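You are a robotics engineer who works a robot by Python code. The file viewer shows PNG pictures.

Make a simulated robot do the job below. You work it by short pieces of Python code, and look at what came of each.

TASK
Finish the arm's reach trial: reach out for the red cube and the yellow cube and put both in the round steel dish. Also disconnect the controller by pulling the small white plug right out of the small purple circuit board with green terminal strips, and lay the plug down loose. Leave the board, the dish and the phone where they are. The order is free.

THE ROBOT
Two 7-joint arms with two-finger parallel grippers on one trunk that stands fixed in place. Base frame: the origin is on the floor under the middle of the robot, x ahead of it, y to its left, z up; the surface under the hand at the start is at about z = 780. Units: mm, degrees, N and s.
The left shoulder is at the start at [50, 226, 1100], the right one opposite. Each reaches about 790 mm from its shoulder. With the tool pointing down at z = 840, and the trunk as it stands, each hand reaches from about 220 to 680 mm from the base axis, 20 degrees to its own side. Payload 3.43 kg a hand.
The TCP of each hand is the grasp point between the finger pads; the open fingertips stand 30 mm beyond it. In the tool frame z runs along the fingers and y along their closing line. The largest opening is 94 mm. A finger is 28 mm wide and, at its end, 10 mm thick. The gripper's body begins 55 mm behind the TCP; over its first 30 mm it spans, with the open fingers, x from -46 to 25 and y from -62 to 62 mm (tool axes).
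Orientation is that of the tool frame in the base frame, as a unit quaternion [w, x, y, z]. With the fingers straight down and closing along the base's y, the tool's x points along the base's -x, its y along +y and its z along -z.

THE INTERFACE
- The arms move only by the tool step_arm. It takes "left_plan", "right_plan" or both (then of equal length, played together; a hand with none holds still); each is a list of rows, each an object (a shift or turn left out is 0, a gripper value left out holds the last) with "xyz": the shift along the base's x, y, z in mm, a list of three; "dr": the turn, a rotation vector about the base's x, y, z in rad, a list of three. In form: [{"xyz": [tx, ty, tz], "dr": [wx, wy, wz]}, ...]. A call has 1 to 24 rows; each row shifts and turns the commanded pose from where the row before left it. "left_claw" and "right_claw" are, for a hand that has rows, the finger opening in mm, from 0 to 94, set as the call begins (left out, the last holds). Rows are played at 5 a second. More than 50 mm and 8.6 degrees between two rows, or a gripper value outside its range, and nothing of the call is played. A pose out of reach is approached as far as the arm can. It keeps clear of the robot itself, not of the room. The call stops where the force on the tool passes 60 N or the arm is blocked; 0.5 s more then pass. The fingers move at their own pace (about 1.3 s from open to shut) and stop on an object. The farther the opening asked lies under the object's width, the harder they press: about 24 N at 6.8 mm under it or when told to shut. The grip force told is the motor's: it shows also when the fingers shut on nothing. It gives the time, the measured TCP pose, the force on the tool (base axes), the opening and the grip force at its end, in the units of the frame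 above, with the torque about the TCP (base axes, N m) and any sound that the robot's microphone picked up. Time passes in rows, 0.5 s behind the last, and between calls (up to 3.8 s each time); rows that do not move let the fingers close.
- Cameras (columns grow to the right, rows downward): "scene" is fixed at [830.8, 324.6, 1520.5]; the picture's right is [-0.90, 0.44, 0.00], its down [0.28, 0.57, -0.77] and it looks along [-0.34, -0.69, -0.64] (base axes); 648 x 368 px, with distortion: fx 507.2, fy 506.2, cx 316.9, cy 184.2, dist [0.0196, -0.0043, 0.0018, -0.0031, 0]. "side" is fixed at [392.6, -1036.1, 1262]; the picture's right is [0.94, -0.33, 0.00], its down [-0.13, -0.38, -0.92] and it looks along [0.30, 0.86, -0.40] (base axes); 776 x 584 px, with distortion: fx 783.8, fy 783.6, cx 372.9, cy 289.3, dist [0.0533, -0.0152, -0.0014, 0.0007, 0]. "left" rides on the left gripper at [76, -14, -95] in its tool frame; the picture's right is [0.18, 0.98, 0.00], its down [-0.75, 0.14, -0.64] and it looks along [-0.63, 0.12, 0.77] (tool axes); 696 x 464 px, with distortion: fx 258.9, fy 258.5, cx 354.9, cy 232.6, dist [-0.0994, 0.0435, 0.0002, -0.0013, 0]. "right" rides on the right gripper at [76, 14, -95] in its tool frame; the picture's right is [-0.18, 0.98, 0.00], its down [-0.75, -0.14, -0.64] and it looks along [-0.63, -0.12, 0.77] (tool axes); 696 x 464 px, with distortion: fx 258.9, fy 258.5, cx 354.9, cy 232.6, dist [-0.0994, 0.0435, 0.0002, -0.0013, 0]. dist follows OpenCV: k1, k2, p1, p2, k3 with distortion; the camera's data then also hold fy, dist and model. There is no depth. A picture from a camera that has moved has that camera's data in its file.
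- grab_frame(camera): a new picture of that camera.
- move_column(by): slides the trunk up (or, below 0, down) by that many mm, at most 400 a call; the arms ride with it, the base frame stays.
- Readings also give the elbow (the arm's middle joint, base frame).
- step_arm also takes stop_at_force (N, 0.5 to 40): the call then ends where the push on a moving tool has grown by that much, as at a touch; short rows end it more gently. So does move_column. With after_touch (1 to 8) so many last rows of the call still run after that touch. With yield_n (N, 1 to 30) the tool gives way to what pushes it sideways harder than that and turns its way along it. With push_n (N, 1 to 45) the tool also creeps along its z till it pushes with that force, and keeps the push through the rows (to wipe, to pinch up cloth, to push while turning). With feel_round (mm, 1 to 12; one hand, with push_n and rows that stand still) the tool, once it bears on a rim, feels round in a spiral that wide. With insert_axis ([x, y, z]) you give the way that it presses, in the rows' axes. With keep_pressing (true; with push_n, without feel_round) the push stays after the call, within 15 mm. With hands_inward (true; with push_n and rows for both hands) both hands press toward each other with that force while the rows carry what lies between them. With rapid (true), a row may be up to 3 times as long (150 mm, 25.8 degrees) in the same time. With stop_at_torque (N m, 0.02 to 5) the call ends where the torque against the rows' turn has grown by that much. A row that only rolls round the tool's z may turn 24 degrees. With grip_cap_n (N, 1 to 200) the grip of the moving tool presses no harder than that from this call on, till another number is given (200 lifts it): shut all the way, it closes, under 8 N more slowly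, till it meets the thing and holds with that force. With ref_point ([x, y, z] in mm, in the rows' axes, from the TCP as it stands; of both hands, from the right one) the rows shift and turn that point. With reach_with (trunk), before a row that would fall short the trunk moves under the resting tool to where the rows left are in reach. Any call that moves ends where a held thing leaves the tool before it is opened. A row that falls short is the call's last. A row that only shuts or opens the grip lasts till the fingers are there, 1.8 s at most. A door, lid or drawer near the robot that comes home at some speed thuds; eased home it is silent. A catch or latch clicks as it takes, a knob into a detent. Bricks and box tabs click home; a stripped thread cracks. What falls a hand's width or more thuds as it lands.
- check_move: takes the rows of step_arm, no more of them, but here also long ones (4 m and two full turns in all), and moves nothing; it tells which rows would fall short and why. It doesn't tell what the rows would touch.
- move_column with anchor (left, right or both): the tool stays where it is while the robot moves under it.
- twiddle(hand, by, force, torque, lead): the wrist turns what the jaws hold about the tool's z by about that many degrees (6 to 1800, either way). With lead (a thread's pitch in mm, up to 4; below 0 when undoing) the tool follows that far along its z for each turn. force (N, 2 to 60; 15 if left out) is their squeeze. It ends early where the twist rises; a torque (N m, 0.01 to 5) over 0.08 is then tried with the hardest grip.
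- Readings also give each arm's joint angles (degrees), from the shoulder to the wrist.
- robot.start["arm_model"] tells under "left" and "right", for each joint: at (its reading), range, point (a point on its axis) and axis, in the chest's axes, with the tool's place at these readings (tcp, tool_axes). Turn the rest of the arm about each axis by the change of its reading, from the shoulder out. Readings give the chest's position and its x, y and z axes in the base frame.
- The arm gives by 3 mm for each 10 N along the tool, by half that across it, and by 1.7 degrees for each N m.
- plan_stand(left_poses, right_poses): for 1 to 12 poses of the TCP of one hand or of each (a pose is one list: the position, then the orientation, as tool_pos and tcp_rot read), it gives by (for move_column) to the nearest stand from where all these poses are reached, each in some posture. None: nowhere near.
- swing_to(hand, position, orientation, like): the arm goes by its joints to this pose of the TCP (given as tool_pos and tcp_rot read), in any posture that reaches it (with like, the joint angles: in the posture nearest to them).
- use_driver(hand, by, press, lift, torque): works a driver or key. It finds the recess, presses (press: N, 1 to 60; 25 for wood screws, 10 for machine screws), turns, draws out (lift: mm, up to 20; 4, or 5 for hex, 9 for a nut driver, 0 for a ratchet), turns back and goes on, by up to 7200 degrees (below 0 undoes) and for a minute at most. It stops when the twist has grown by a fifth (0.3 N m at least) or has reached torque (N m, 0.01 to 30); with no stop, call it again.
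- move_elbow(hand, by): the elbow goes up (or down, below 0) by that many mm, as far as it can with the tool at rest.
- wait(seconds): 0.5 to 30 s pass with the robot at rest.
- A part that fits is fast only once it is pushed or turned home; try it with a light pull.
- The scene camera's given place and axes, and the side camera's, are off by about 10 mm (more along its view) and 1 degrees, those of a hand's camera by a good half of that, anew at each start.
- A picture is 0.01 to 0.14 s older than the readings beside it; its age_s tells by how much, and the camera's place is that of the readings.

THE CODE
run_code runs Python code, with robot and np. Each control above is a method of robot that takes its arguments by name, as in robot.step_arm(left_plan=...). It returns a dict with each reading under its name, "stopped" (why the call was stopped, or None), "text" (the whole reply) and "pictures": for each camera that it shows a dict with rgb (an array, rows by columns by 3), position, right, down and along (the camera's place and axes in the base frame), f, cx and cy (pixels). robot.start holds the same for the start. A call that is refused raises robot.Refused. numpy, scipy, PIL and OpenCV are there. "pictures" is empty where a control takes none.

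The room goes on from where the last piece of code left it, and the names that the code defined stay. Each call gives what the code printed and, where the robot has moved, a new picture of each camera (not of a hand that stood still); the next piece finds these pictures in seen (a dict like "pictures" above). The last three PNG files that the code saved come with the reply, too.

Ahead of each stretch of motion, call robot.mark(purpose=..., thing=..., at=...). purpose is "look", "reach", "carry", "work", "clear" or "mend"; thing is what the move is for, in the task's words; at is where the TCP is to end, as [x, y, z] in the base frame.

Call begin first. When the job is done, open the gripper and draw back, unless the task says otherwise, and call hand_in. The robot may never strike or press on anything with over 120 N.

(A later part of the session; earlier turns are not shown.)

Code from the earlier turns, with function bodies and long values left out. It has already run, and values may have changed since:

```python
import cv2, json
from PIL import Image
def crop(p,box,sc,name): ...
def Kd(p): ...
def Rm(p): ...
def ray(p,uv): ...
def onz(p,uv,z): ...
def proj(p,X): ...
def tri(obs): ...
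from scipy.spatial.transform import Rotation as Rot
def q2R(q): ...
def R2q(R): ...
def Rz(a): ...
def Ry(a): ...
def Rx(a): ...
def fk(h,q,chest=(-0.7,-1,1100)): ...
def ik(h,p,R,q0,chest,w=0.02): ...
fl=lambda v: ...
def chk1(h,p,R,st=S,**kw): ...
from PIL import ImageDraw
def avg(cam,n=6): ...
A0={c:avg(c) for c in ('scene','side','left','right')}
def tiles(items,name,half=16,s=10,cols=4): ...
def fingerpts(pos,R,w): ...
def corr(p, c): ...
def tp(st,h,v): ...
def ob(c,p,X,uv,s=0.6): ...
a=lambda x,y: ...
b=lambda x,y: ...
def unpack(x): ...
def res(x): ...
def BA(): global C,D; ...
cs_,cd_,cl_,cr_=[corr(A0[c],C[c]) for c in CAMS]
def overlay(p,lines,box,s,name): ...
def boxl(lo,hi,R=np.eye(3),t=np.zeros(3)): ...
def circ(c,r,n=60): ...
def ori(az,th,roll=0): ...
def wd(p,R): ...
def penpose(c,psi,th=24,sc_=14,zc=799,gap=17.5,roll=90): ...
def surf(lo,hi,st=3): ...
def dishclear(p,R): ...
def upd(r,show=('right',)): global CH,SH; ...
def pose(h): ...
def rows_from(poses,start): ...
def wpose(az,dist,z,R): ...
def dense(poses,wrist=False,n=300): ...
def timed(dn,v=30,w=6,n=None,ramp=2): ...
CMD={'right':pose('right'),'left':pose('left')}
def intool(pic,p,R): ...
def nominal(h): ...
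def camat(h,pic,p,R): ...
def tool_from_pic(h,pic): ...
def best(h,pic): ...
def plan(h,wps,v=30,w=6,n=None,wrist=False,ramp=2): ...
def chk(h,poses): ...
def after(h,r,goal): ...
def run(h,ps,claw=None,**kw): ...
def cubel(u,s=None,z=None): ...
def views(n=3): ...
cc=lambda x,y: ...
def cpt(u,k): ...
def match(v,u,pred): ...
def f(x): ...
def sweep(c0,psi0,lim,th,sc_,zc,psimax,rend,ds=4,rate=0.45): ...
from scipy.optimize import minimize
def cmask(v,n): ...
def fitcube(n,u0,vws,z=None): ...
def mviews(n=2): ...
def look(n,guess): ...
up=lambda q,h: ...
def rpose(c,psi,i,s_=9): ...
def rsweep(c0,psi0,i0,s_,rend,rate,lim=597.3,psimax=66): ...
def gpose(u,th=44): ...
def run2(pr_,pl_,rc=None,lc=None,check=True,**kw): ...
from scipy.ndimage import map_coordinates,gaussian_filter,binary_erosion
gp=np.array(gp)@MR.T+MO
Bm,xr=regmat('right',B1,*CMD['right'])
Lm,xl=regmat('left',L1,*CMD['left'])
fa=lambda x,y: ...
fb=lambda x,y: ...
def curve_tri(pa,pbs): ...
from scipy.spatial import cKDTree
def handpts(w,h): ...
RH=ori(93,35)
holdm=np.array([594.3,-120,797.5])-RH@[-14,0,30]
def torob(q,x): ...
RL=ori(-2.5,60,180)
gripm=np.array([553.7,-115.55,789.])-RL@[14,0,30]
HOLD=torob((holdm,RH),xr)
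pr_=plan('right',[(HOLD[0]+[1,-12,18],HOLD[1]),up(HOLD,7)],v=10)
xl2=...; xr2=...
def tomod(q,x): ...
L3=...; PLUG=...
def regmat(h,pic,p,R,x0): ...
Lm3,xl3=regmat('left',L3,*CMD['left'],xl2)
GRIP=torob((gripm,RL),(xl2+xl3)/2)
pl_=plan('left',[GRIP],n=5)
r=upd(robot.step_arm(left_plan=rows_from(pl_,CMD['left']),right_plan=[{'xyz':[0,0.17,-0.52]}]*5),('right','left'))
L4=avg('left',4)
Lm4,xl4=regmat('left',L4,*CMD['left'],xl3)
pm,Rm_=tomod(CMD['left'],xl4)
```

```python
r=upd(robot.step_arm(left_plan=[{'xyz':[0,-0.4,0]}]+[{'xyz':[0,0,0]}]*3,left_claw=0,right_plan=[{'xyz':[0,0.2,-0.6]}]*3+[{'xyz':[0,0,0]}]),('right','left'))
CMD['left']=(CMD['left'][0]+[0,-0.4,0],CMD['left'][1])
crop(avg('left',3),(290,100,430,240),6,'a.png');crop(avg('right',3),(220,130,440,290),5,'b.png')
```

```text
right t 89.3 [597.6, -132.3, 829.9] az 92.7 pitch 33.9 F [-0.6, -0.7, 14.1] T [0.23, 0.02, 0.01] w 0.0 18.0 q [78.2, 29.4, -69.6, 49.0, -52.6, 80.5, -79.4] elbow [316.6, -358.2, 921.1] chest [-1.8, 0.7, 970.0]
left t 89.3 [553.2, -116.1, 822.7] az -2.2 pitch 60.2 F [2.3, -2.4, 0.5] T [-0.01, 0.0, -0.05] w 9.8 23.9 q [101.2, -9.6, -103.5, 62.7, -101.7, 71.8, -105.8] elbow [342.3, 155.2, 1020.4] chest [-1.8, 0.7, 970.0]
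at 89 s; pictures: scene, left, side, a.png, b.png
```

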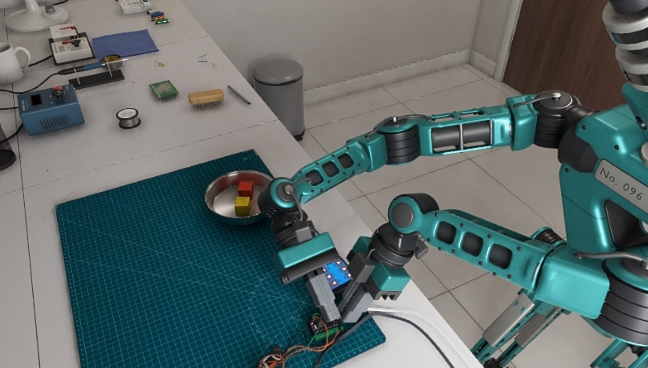

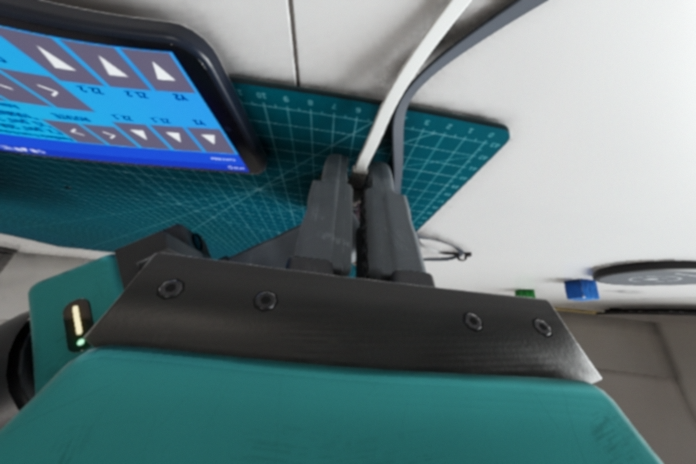

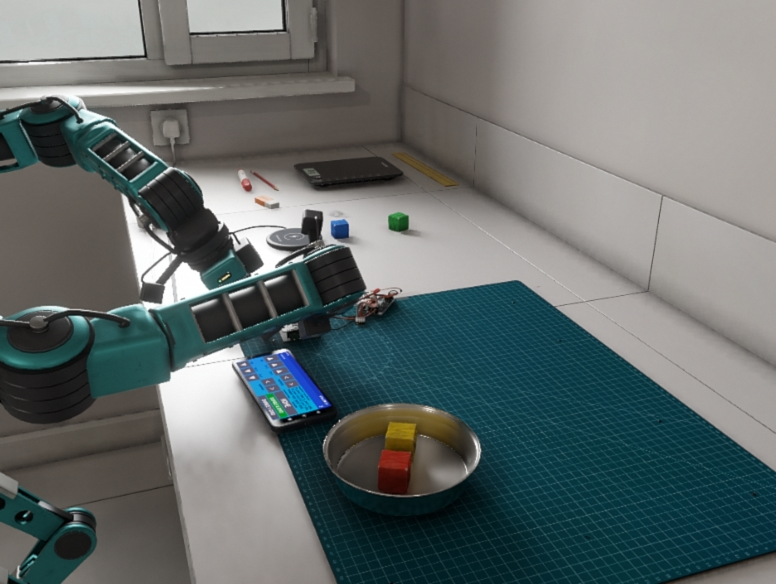

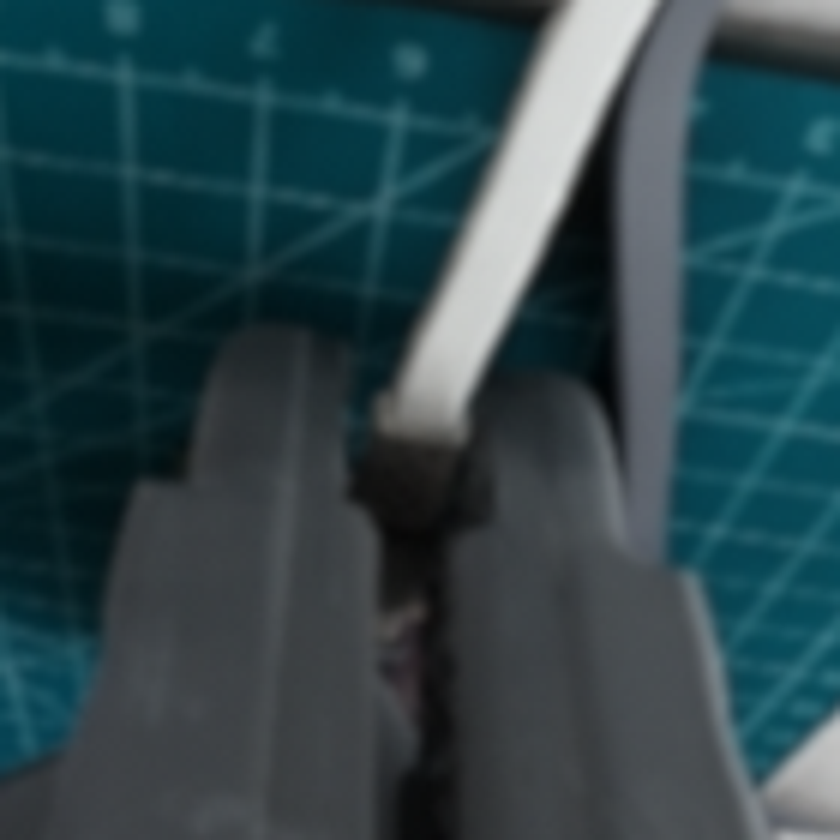

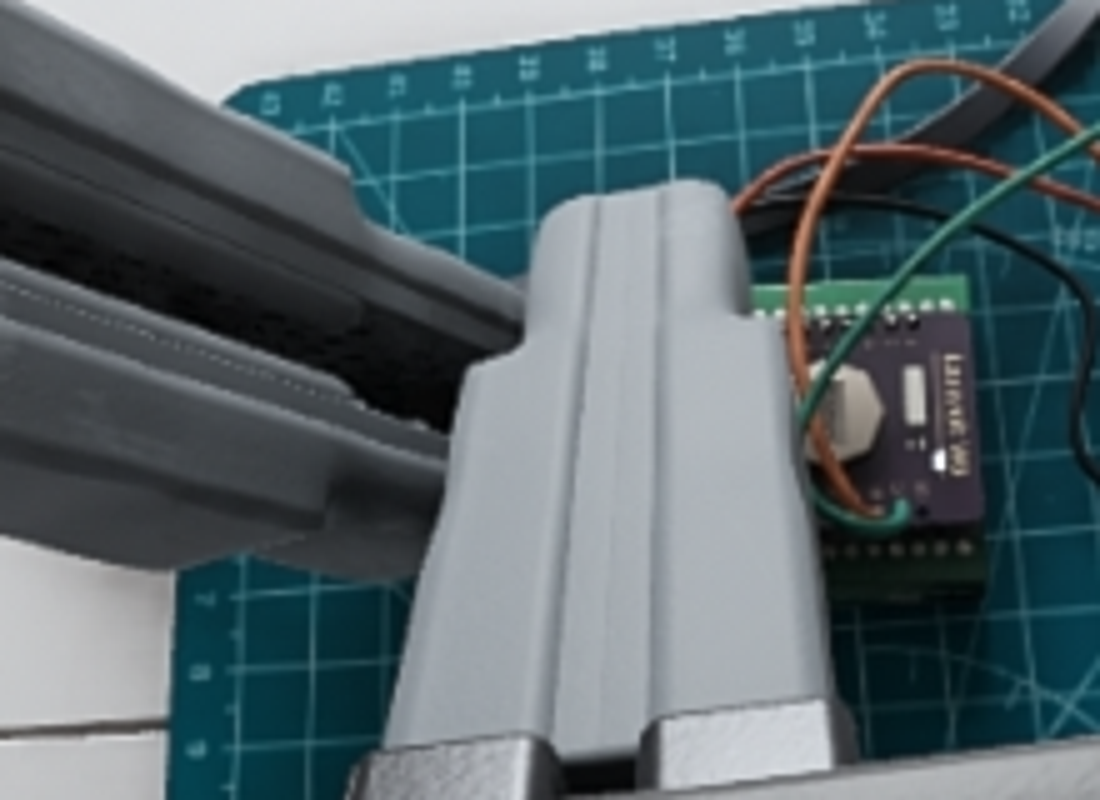

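```python
ax=np.array([-np.cos(np.radians(2.3)),np.sin(np.radians(2.3)),0])
steps=[1,1.5,1.5,1.5,1.5,1.5,1.5,2,2,2,2]
robot.mark(purpose='work',thing='small white plug, pulled out of the purple circuit board',at=fl(CMD['left'][0]+ax*sum(steps)))
r=upd(robot.step_arm(left_plan=[{'xyz':fl(ax*s_)} for s_ in steps],stop_at_force=22),('right','left'))
after('left',r,(CMD['left'][0]+ax*sum(steps),CMD['left'][1]))
crop(avg('left',3),(290,100,430,240),6,'a.png');crop(avg('right',3),(220,130,440,290),5,'b.png');crop(avg('scene',3),(290,270,410,360),8,'c.png')
```

```text
right t 91.9 [597.6, -132.2, 829.9] az 92.7 pitch 33.9 F [-0.4, 1.0, 14.6] T [0.2, 0.0, -0.02] w 0.0 17.2 q [78.2, 29.4, -69.6, 49.0, -52.6, 80.4, -79.4] elbow [319.5, -356.7, 918.6] chest [-1.9, 0.8, 969.9]
left t 91.9 [535.4, -114.9, 822.1] az -2.2 pitch 60.2 F [-0.1, -0.6, 0.1] T [0.0, 0.01, -0.01] w 9.8 24.4 q [102.2, -8.2, -103.6, 68.4, -102.3, 72.7, -101.7] elbow [342.3, 162.4, 1030.6] chest [-1.9, 0.8, 969.9]
  err [-0.6 -0.5 -1. ] [ 0.2 -0.1  0.3] wd 407.8
heard: pop
at 92 s; pictures: scene, left, side, a.png, b.png, c.png
```

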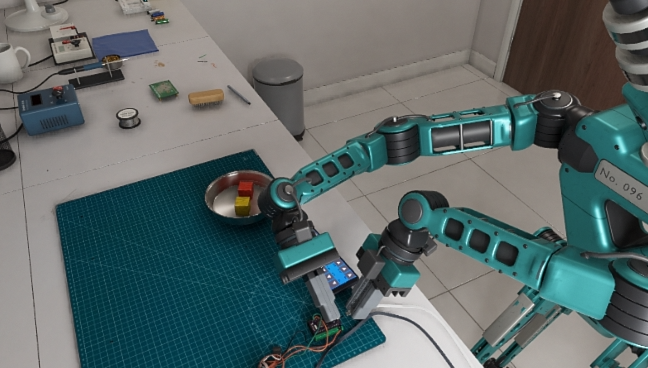

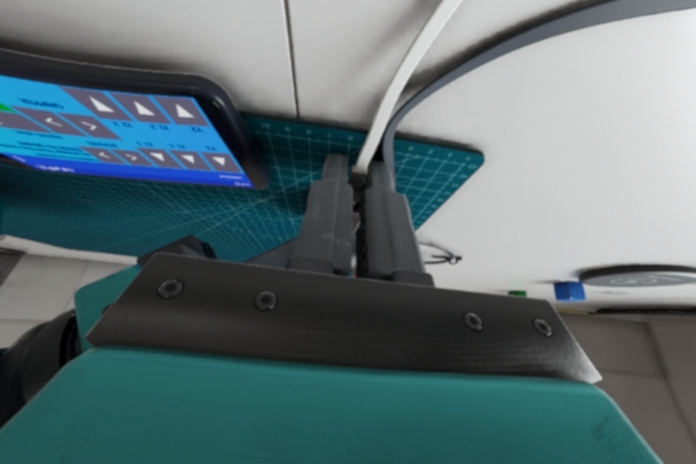

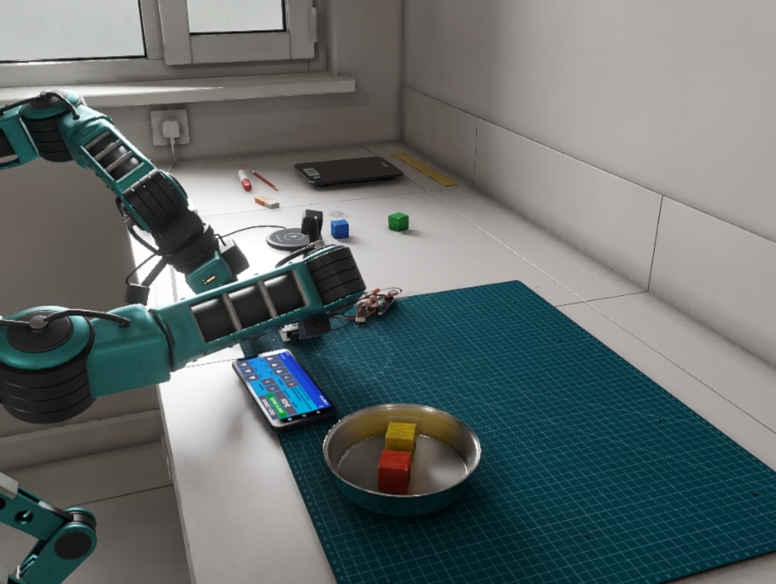

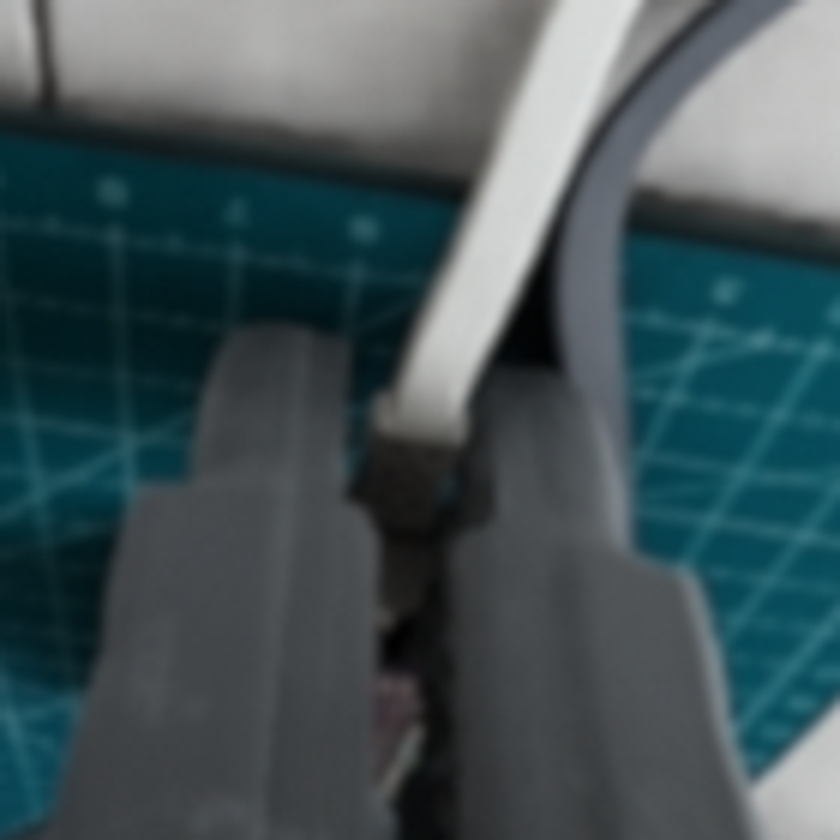

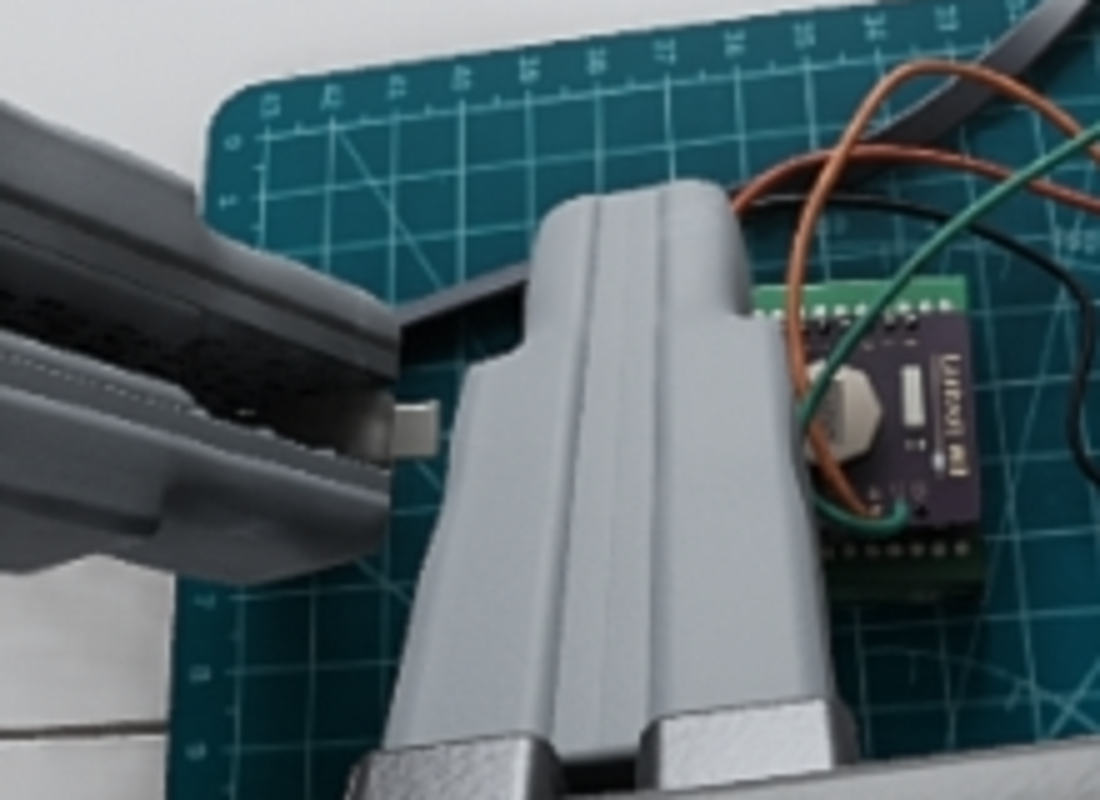

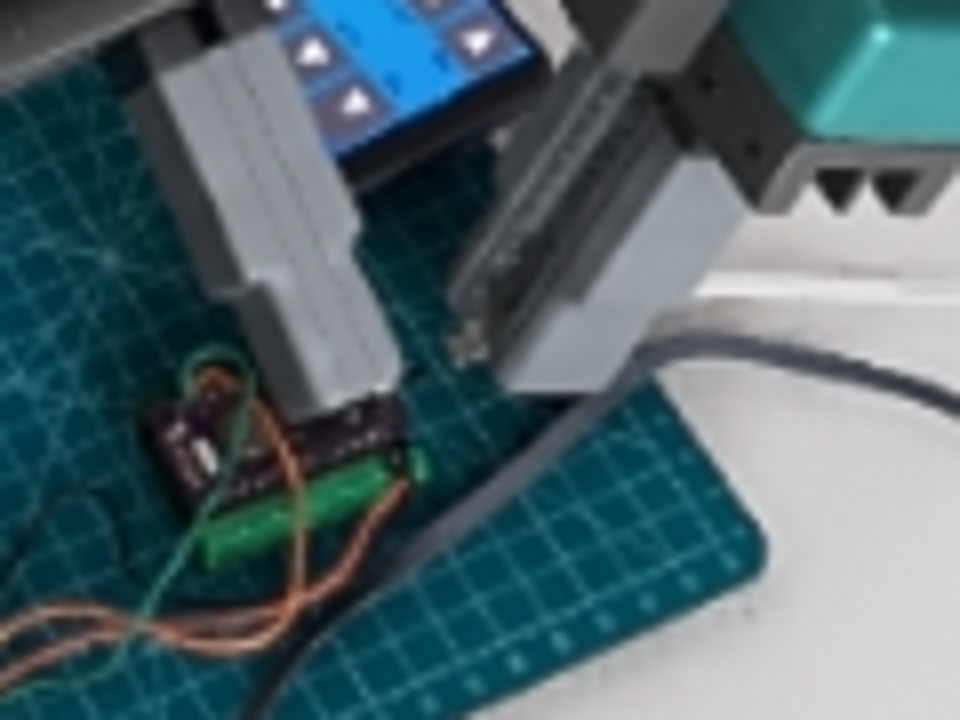

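```python
def topview(v,x0,x1,y0,y1,z,s,name):
    ys,xs=np.meshgrid(np.arange(y1,y0,-1/s),np.arange(x1,x0,-1/s));X=np.c_[xs.ravel(),ys.ravel(),np.full(xs.size,z)]
    c=(X-v['position'])@Rm(v).T;a,b=c[:,0]/c[:,2],c[:,1]/c[:,2];k1,k2,p1,p2,_=v['dist'];r2=a*a+b*b;g=1+k1*r2+k2*r2*r2
    U=(a*g+2*p1*a*b+p2*(r2+2*a*a))*v['f']+v['cx'];V=(b*g+p1*(r2+2*b*b)+2*p2*a*b)*v['fy']+v['cy']
    im=Image.fromarray(cv2.remap(v['rgb'],U.reshape(xs.shape).astype(np.float32),V.reshape(xs.shape).astype(np.float32),cv2.INTER_CUBIC));d=ImageDraw.Draw(im)
    for x in range(x0,x1,20): d.text((2,(x1-x)*s-5),f'-{x}',fill=(255,0,0))
    for y in range(y0,y1,20): d.text(((y1-y)*s,2),f'|{y}',fill=(255,0,0))
    im.save(name)
vs=corr(avg('scene',6),C['scene'])
topview(vs,380,660,-220,60,783,3,'a.png');topview(cs_,380,660,-220,60,783,3,'b.png');topview(Lm,380,660,-220,60,790,3,'c.png')
```

```text
at 92 s; pictures: a.png, b.png, c.png
```

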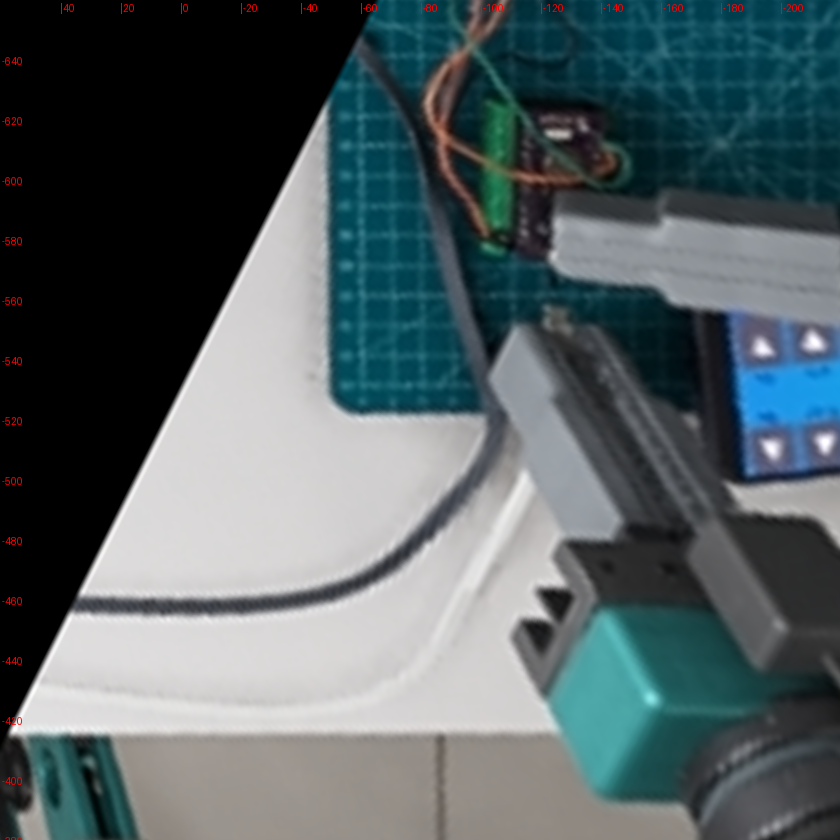

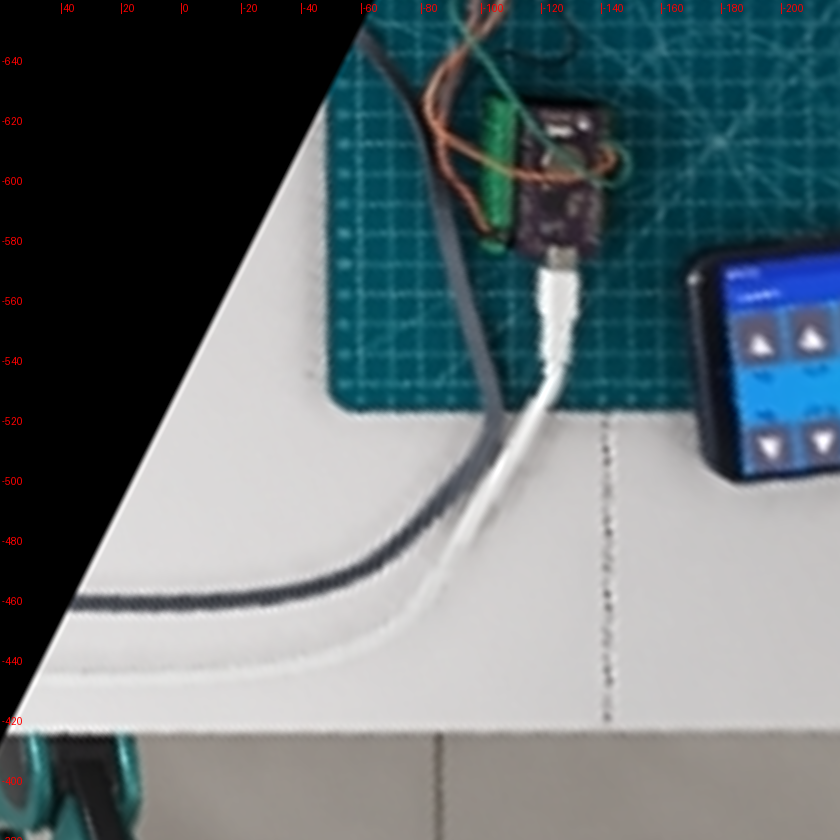

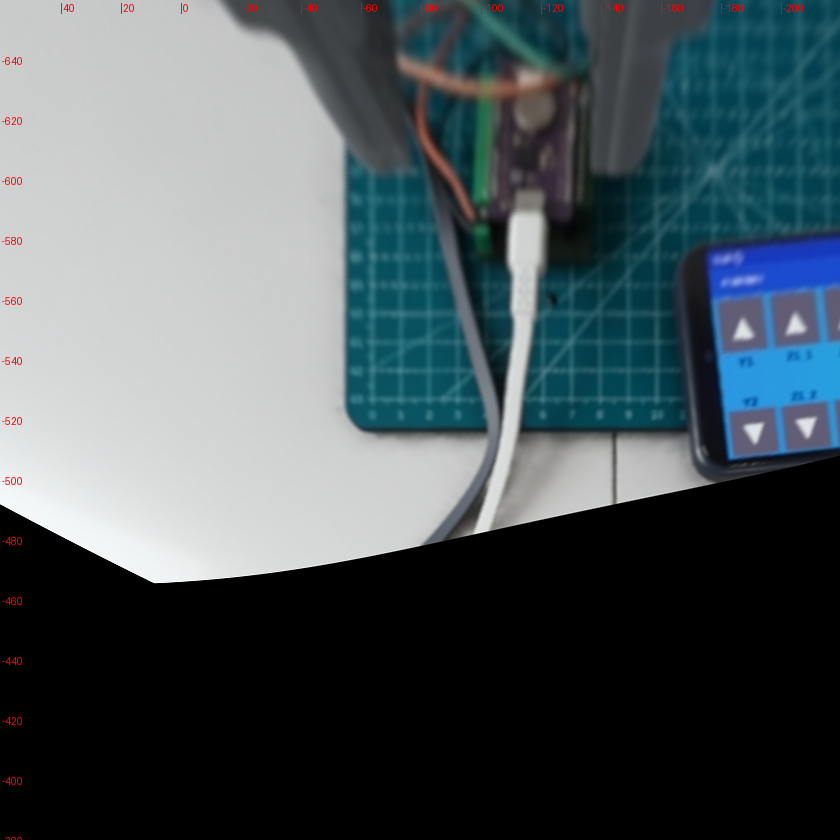

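```python
CMD['right']=(np.array([596.6,-133.2,823.9]),HOLD[1])
p,R=CMD['right']
pr_=[(p+[0,-1,3],R),(p+[0,-2.2,8],R)];pr_+=timed(dense([pr_[-1],(p+[0,-8,24],R),(p+[-8,-115,95],ori(80,38))]),n=10,ramp=2)
RL2=ori(-20,73,180);laym=(np.array([527,-132,783.0])-RL2@[14,0,30],RL2);LAY=torob(laym,xl4)
pl_=[CMD['left']]*3+plan('left',[up(LAY,5)],n=9)
HR=handpts(0,'right');HL=handpts(10,'left')
print([round(cKDTree(HR@a[1].T+a[0]+xr2[:3]).query(HL@b[1].T+b[0]+xl4[:3])[0].min(),1) for a,b in zip(pr_,pl_)])
print([round((b[0]+b[1]@[14,0,30]+xl4[:3])[2],1) for b in pl_],LAY[0])
robot.mark(purpose='carry',thing='small white plug, laid down loose on the mat (right hand lifts off the board)',at=fl(LAY[0]))
r=run2(pr_,pl_)
if r and not r['stopped']:
    r=upd(robot.step_arm(left_plan=[{'xyz':[0,0,-0.8]}]*10,stop_at_force=2.5),('left',));CMD['left']=pose('left')
    L5=avg('left',3);Lm5,xl5=regmat('left',L5,*CMD['left'],xl4);pm,Rm_=tomod(CMD['left'],xl5);print(pm+Rm_@[14,0,30])
    topview(corr(avg('scene',4),C['scene']),380,660,-220,60,783,3,'a.png')
```

```text
[np.float64(21.5), np.float64(23.4), np.float64(24.1), np.float64(28.9), np.float64(36.0), np.float64(36.1), np.float64(36.8), np.float64(38.0), np.float64(43.9), np.float64(53.7), np.float64(61.5), np.float64(65.6)]
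[np.float64(787.3), np.float64(787.3), np.float64(787.3), np.float64(787.3), np.float64(787.3), np.float64(787.3), np.float64(787.4), np.float64(787.5), np.float64(787.6), np.float64(787.8), np.float64(787.9), np.float64(788.0)] [ 534.5 -133.3  818.3]
every row is in reach
right t 94.7 [588.5, -247.1, 916.7] az 80.0 pitch 37.8 F [-0.6, 0.3, 0.4] T [-0.04, -0.01, 0.0] w 0.0 18.3 q [86.2, 44.9, -67.9, 57.4, -54.8, 83.9, -65.9] elbow [277.6, -427.2, 963.4] chest [-0.0, -1.2, 970.0]
left t 94.7 [535.1, -132.0, 821.8] az -21.3 pitch 73.3 F [0.3, -0.2, -0.2] T [-0.03, -0.04, 0.02] w 9.8 24.7 q [98.5, -11.6, -97.1, 53.9, -90.0, 75.7, -133.9] elbow [340.0, 147.1, 1012.7] chest [-0.0, -1.2, 970.0]
  err [-0.1  1.1 -2.2] [ 0.2 -0.  -0. ] wd 542.9
  err [ 0.6  1.3 -1.5] [ 0.2  0.2 -0.3] wd 449.9
STOPPED stopped in row 8 (left hand): the force on the tool changed by as much as was asked; the commanded pose now lies on the row's line, as far along as the tool got
left t 96.8 [535.2, -133.5, 818.3] az -20.8 pitch 73.0 F [0.4, -0.3, 2.5] T [0.04, 0.01, 0.02] w 9.8 24.2 q [98.1, -11.8, -97.4, 54.0, -90.3, 75.4, -133.7] elbow [341.7, 144.2, 1010.6] chest [-0.1, -1.3, 970.0]
left [-2.9 -0.1 -2.7 -0.6 -1.2 -0.3] -2.93
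[ 528.2 -132.1  782.8]
at 97 s; pictures: scene, right, left, side, a.png
```

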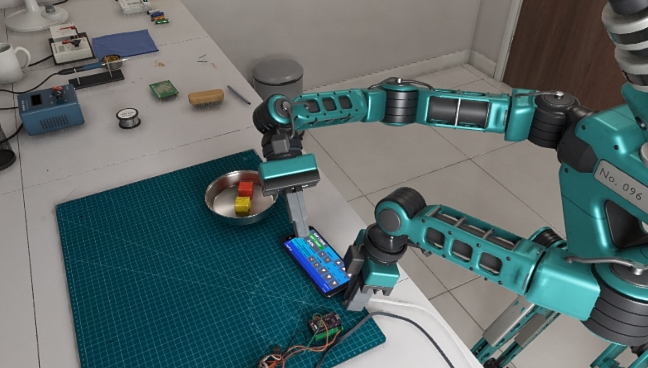

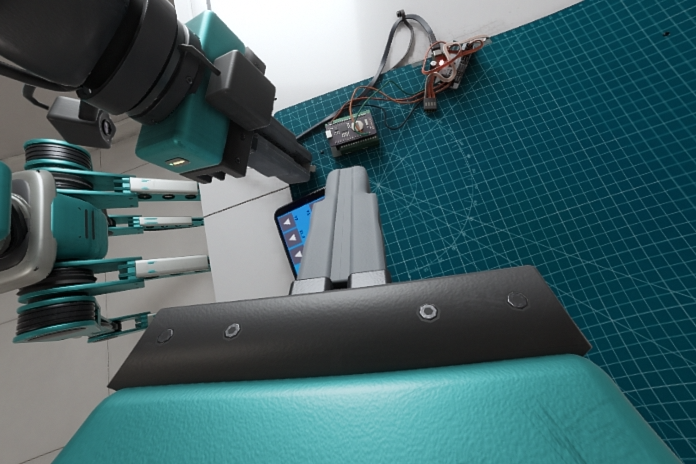

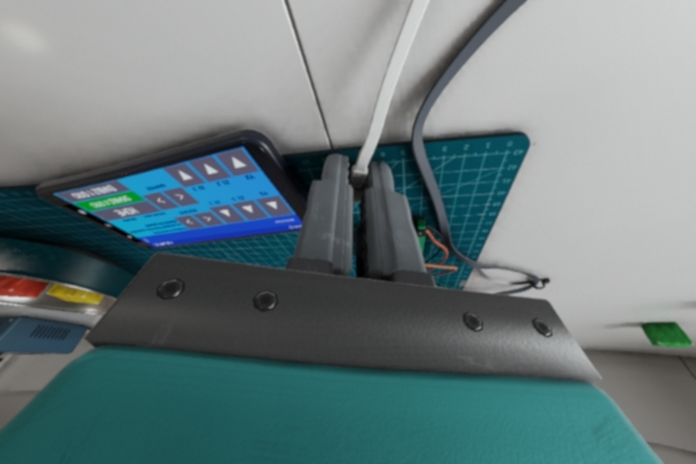

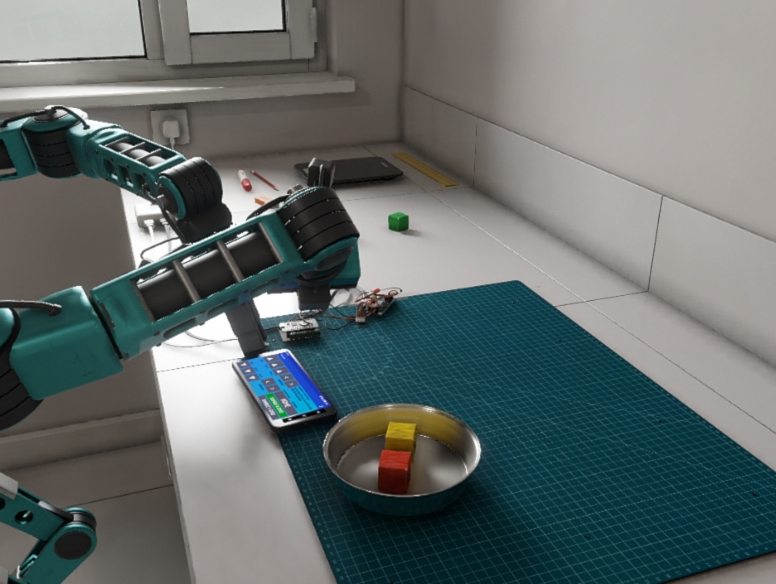

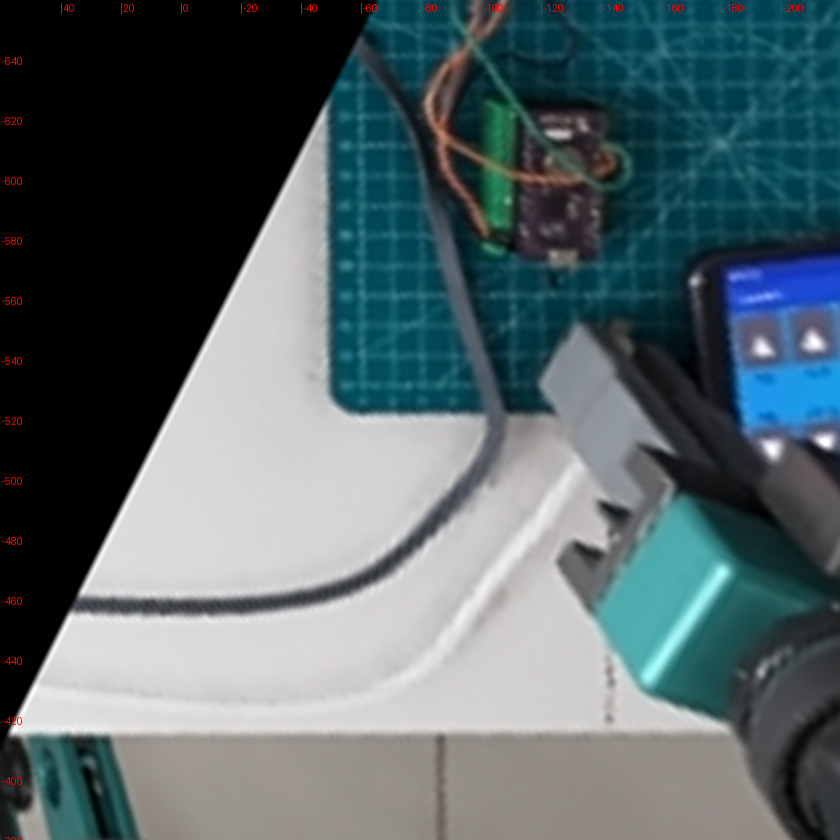

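```python
robot.mark(purpose='clear',thing='small white plug',at=[460,-40,940])
r=upd(robot.step_arm(left_plan=[{'xyz':[0,0,1]}]+[{'xyz':[0,0,0]}]*3+[{'xyz':[0,0,z]} for z in (4,8,12,12)],left_claw=19),('left',));CMD['left']=pose('left')
print([l for l in r['text'].split('\n') if 'heard' in l])
crop(avg('left',3),(270,60,450,220),5,'a.png')
```

```text
left t 98.8 [533.9, -133.0, 854.2] az -20.8 pitch 73.0 F [0.2, 0.9, -0.3] T [0.01, 0.0, -0.01] w 18.8 0.1 q [101.4, -11.9, -95.2, 53.0, -88.4, 78.5, -134.9] elbow [339.1, 142.1, 1023.2] chest [-0.0, -1.3, 970.0]
[]
at 99 s; pictures: scene, left, side, a.png
```

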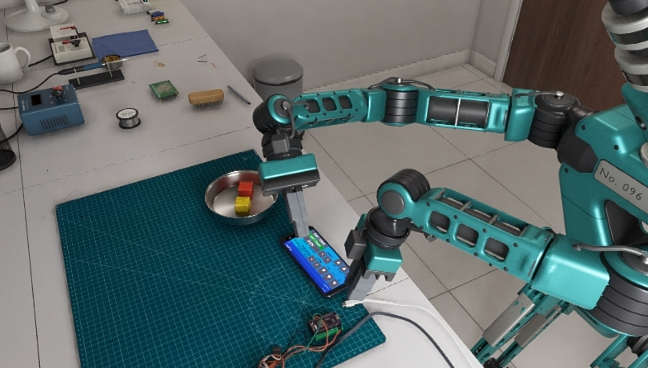

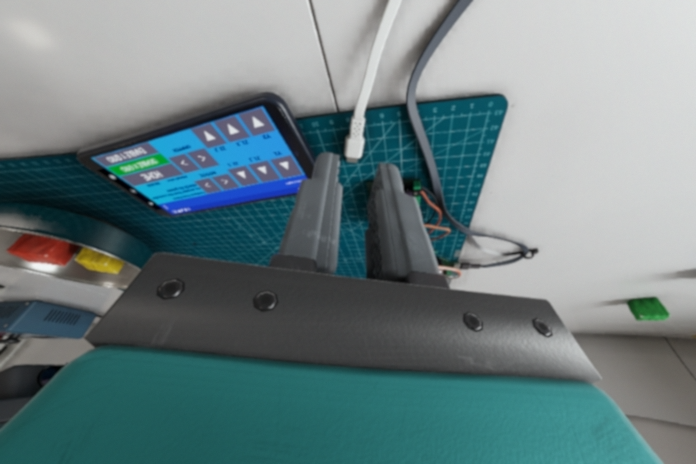

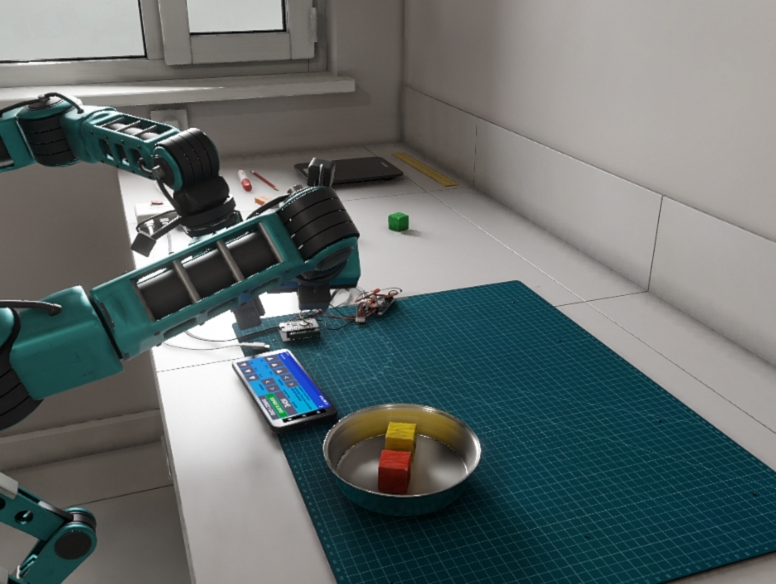

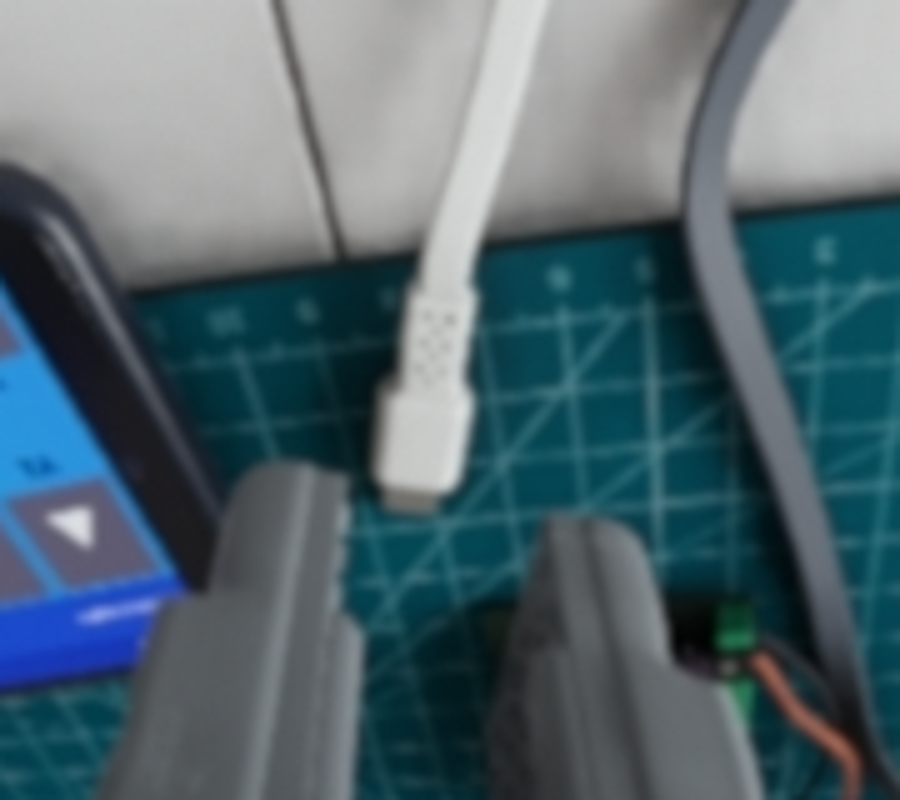

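```python
robot.mark(purpose='clear',thing='small white plug and purple circuit board',at=[440,-10,980])
pl_=plan('left',[(np.array([440,-10,980.]),ori(-15,78,180))],n=9);pr_=plan('right',[(np.array([520,-320,1000.]),ori(60,45))],n=9)
r=run2(pr_,pl_,rc=94,lc=94)
E={c:avg(c,6) for c in ('scene','side')}
def pair(c,box,s,name):
    a,b=[Image.fromarray(x['rgb']).crop(box) for x in (A0[c],E[c])];o=Image.new('RGB',(a.width*2,a.height));o.paste(a,(0,0));o.paste(b,(a.width,0));o.resize((o.width*s,o.height*s),Image.BICUBIC).save(name)
pair('scene',(140,60,440,368),3,'a.png');pair('side',(130,190,500,530),2,'b.png')
topview(corr(E['scene'],C['scene']),380,660,-220,60,785,3,'c.png')
```

```text
every row is in reach
right t 101.2 [522.3, -317.9, 996.1] az 60.3 pitch 44.6 F [-1.3, -0.3, 0.0] T [-0.02, 0.02, -0.02] w 93.9 0.0 q [95.8, 63.8, -67.3, 80.3, -62.5, 82.9, -38.1] elbow [197.8, -488.1, 993.9] chest [-0.0, -1.3, 970.0]
left t 101.2 [439.2, -10.4, 978.9] az -14.4 pitch 77.9 F [-0.5, -0.4, 0.8] T [-0.01, 0.0, 0.01] w 94.2 0.0 q [115.6, 13.3, -85.6, 87.2, -76.1, 95.0, -118.9] elbow [318.8, 277.4, 1101.9] chest [-0.0, -1.3, 970.0]
  err [ 2.3  2.1 -3.9] [ 0.4 -0.2  0.3] wd 482.3
  err [-0.8 -0.4 -1.1] [ 0.  -0.2  0.3] wd 459.1
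at 101 s; pictures: scene, right, left, side, a.png, b.png, c.png
```

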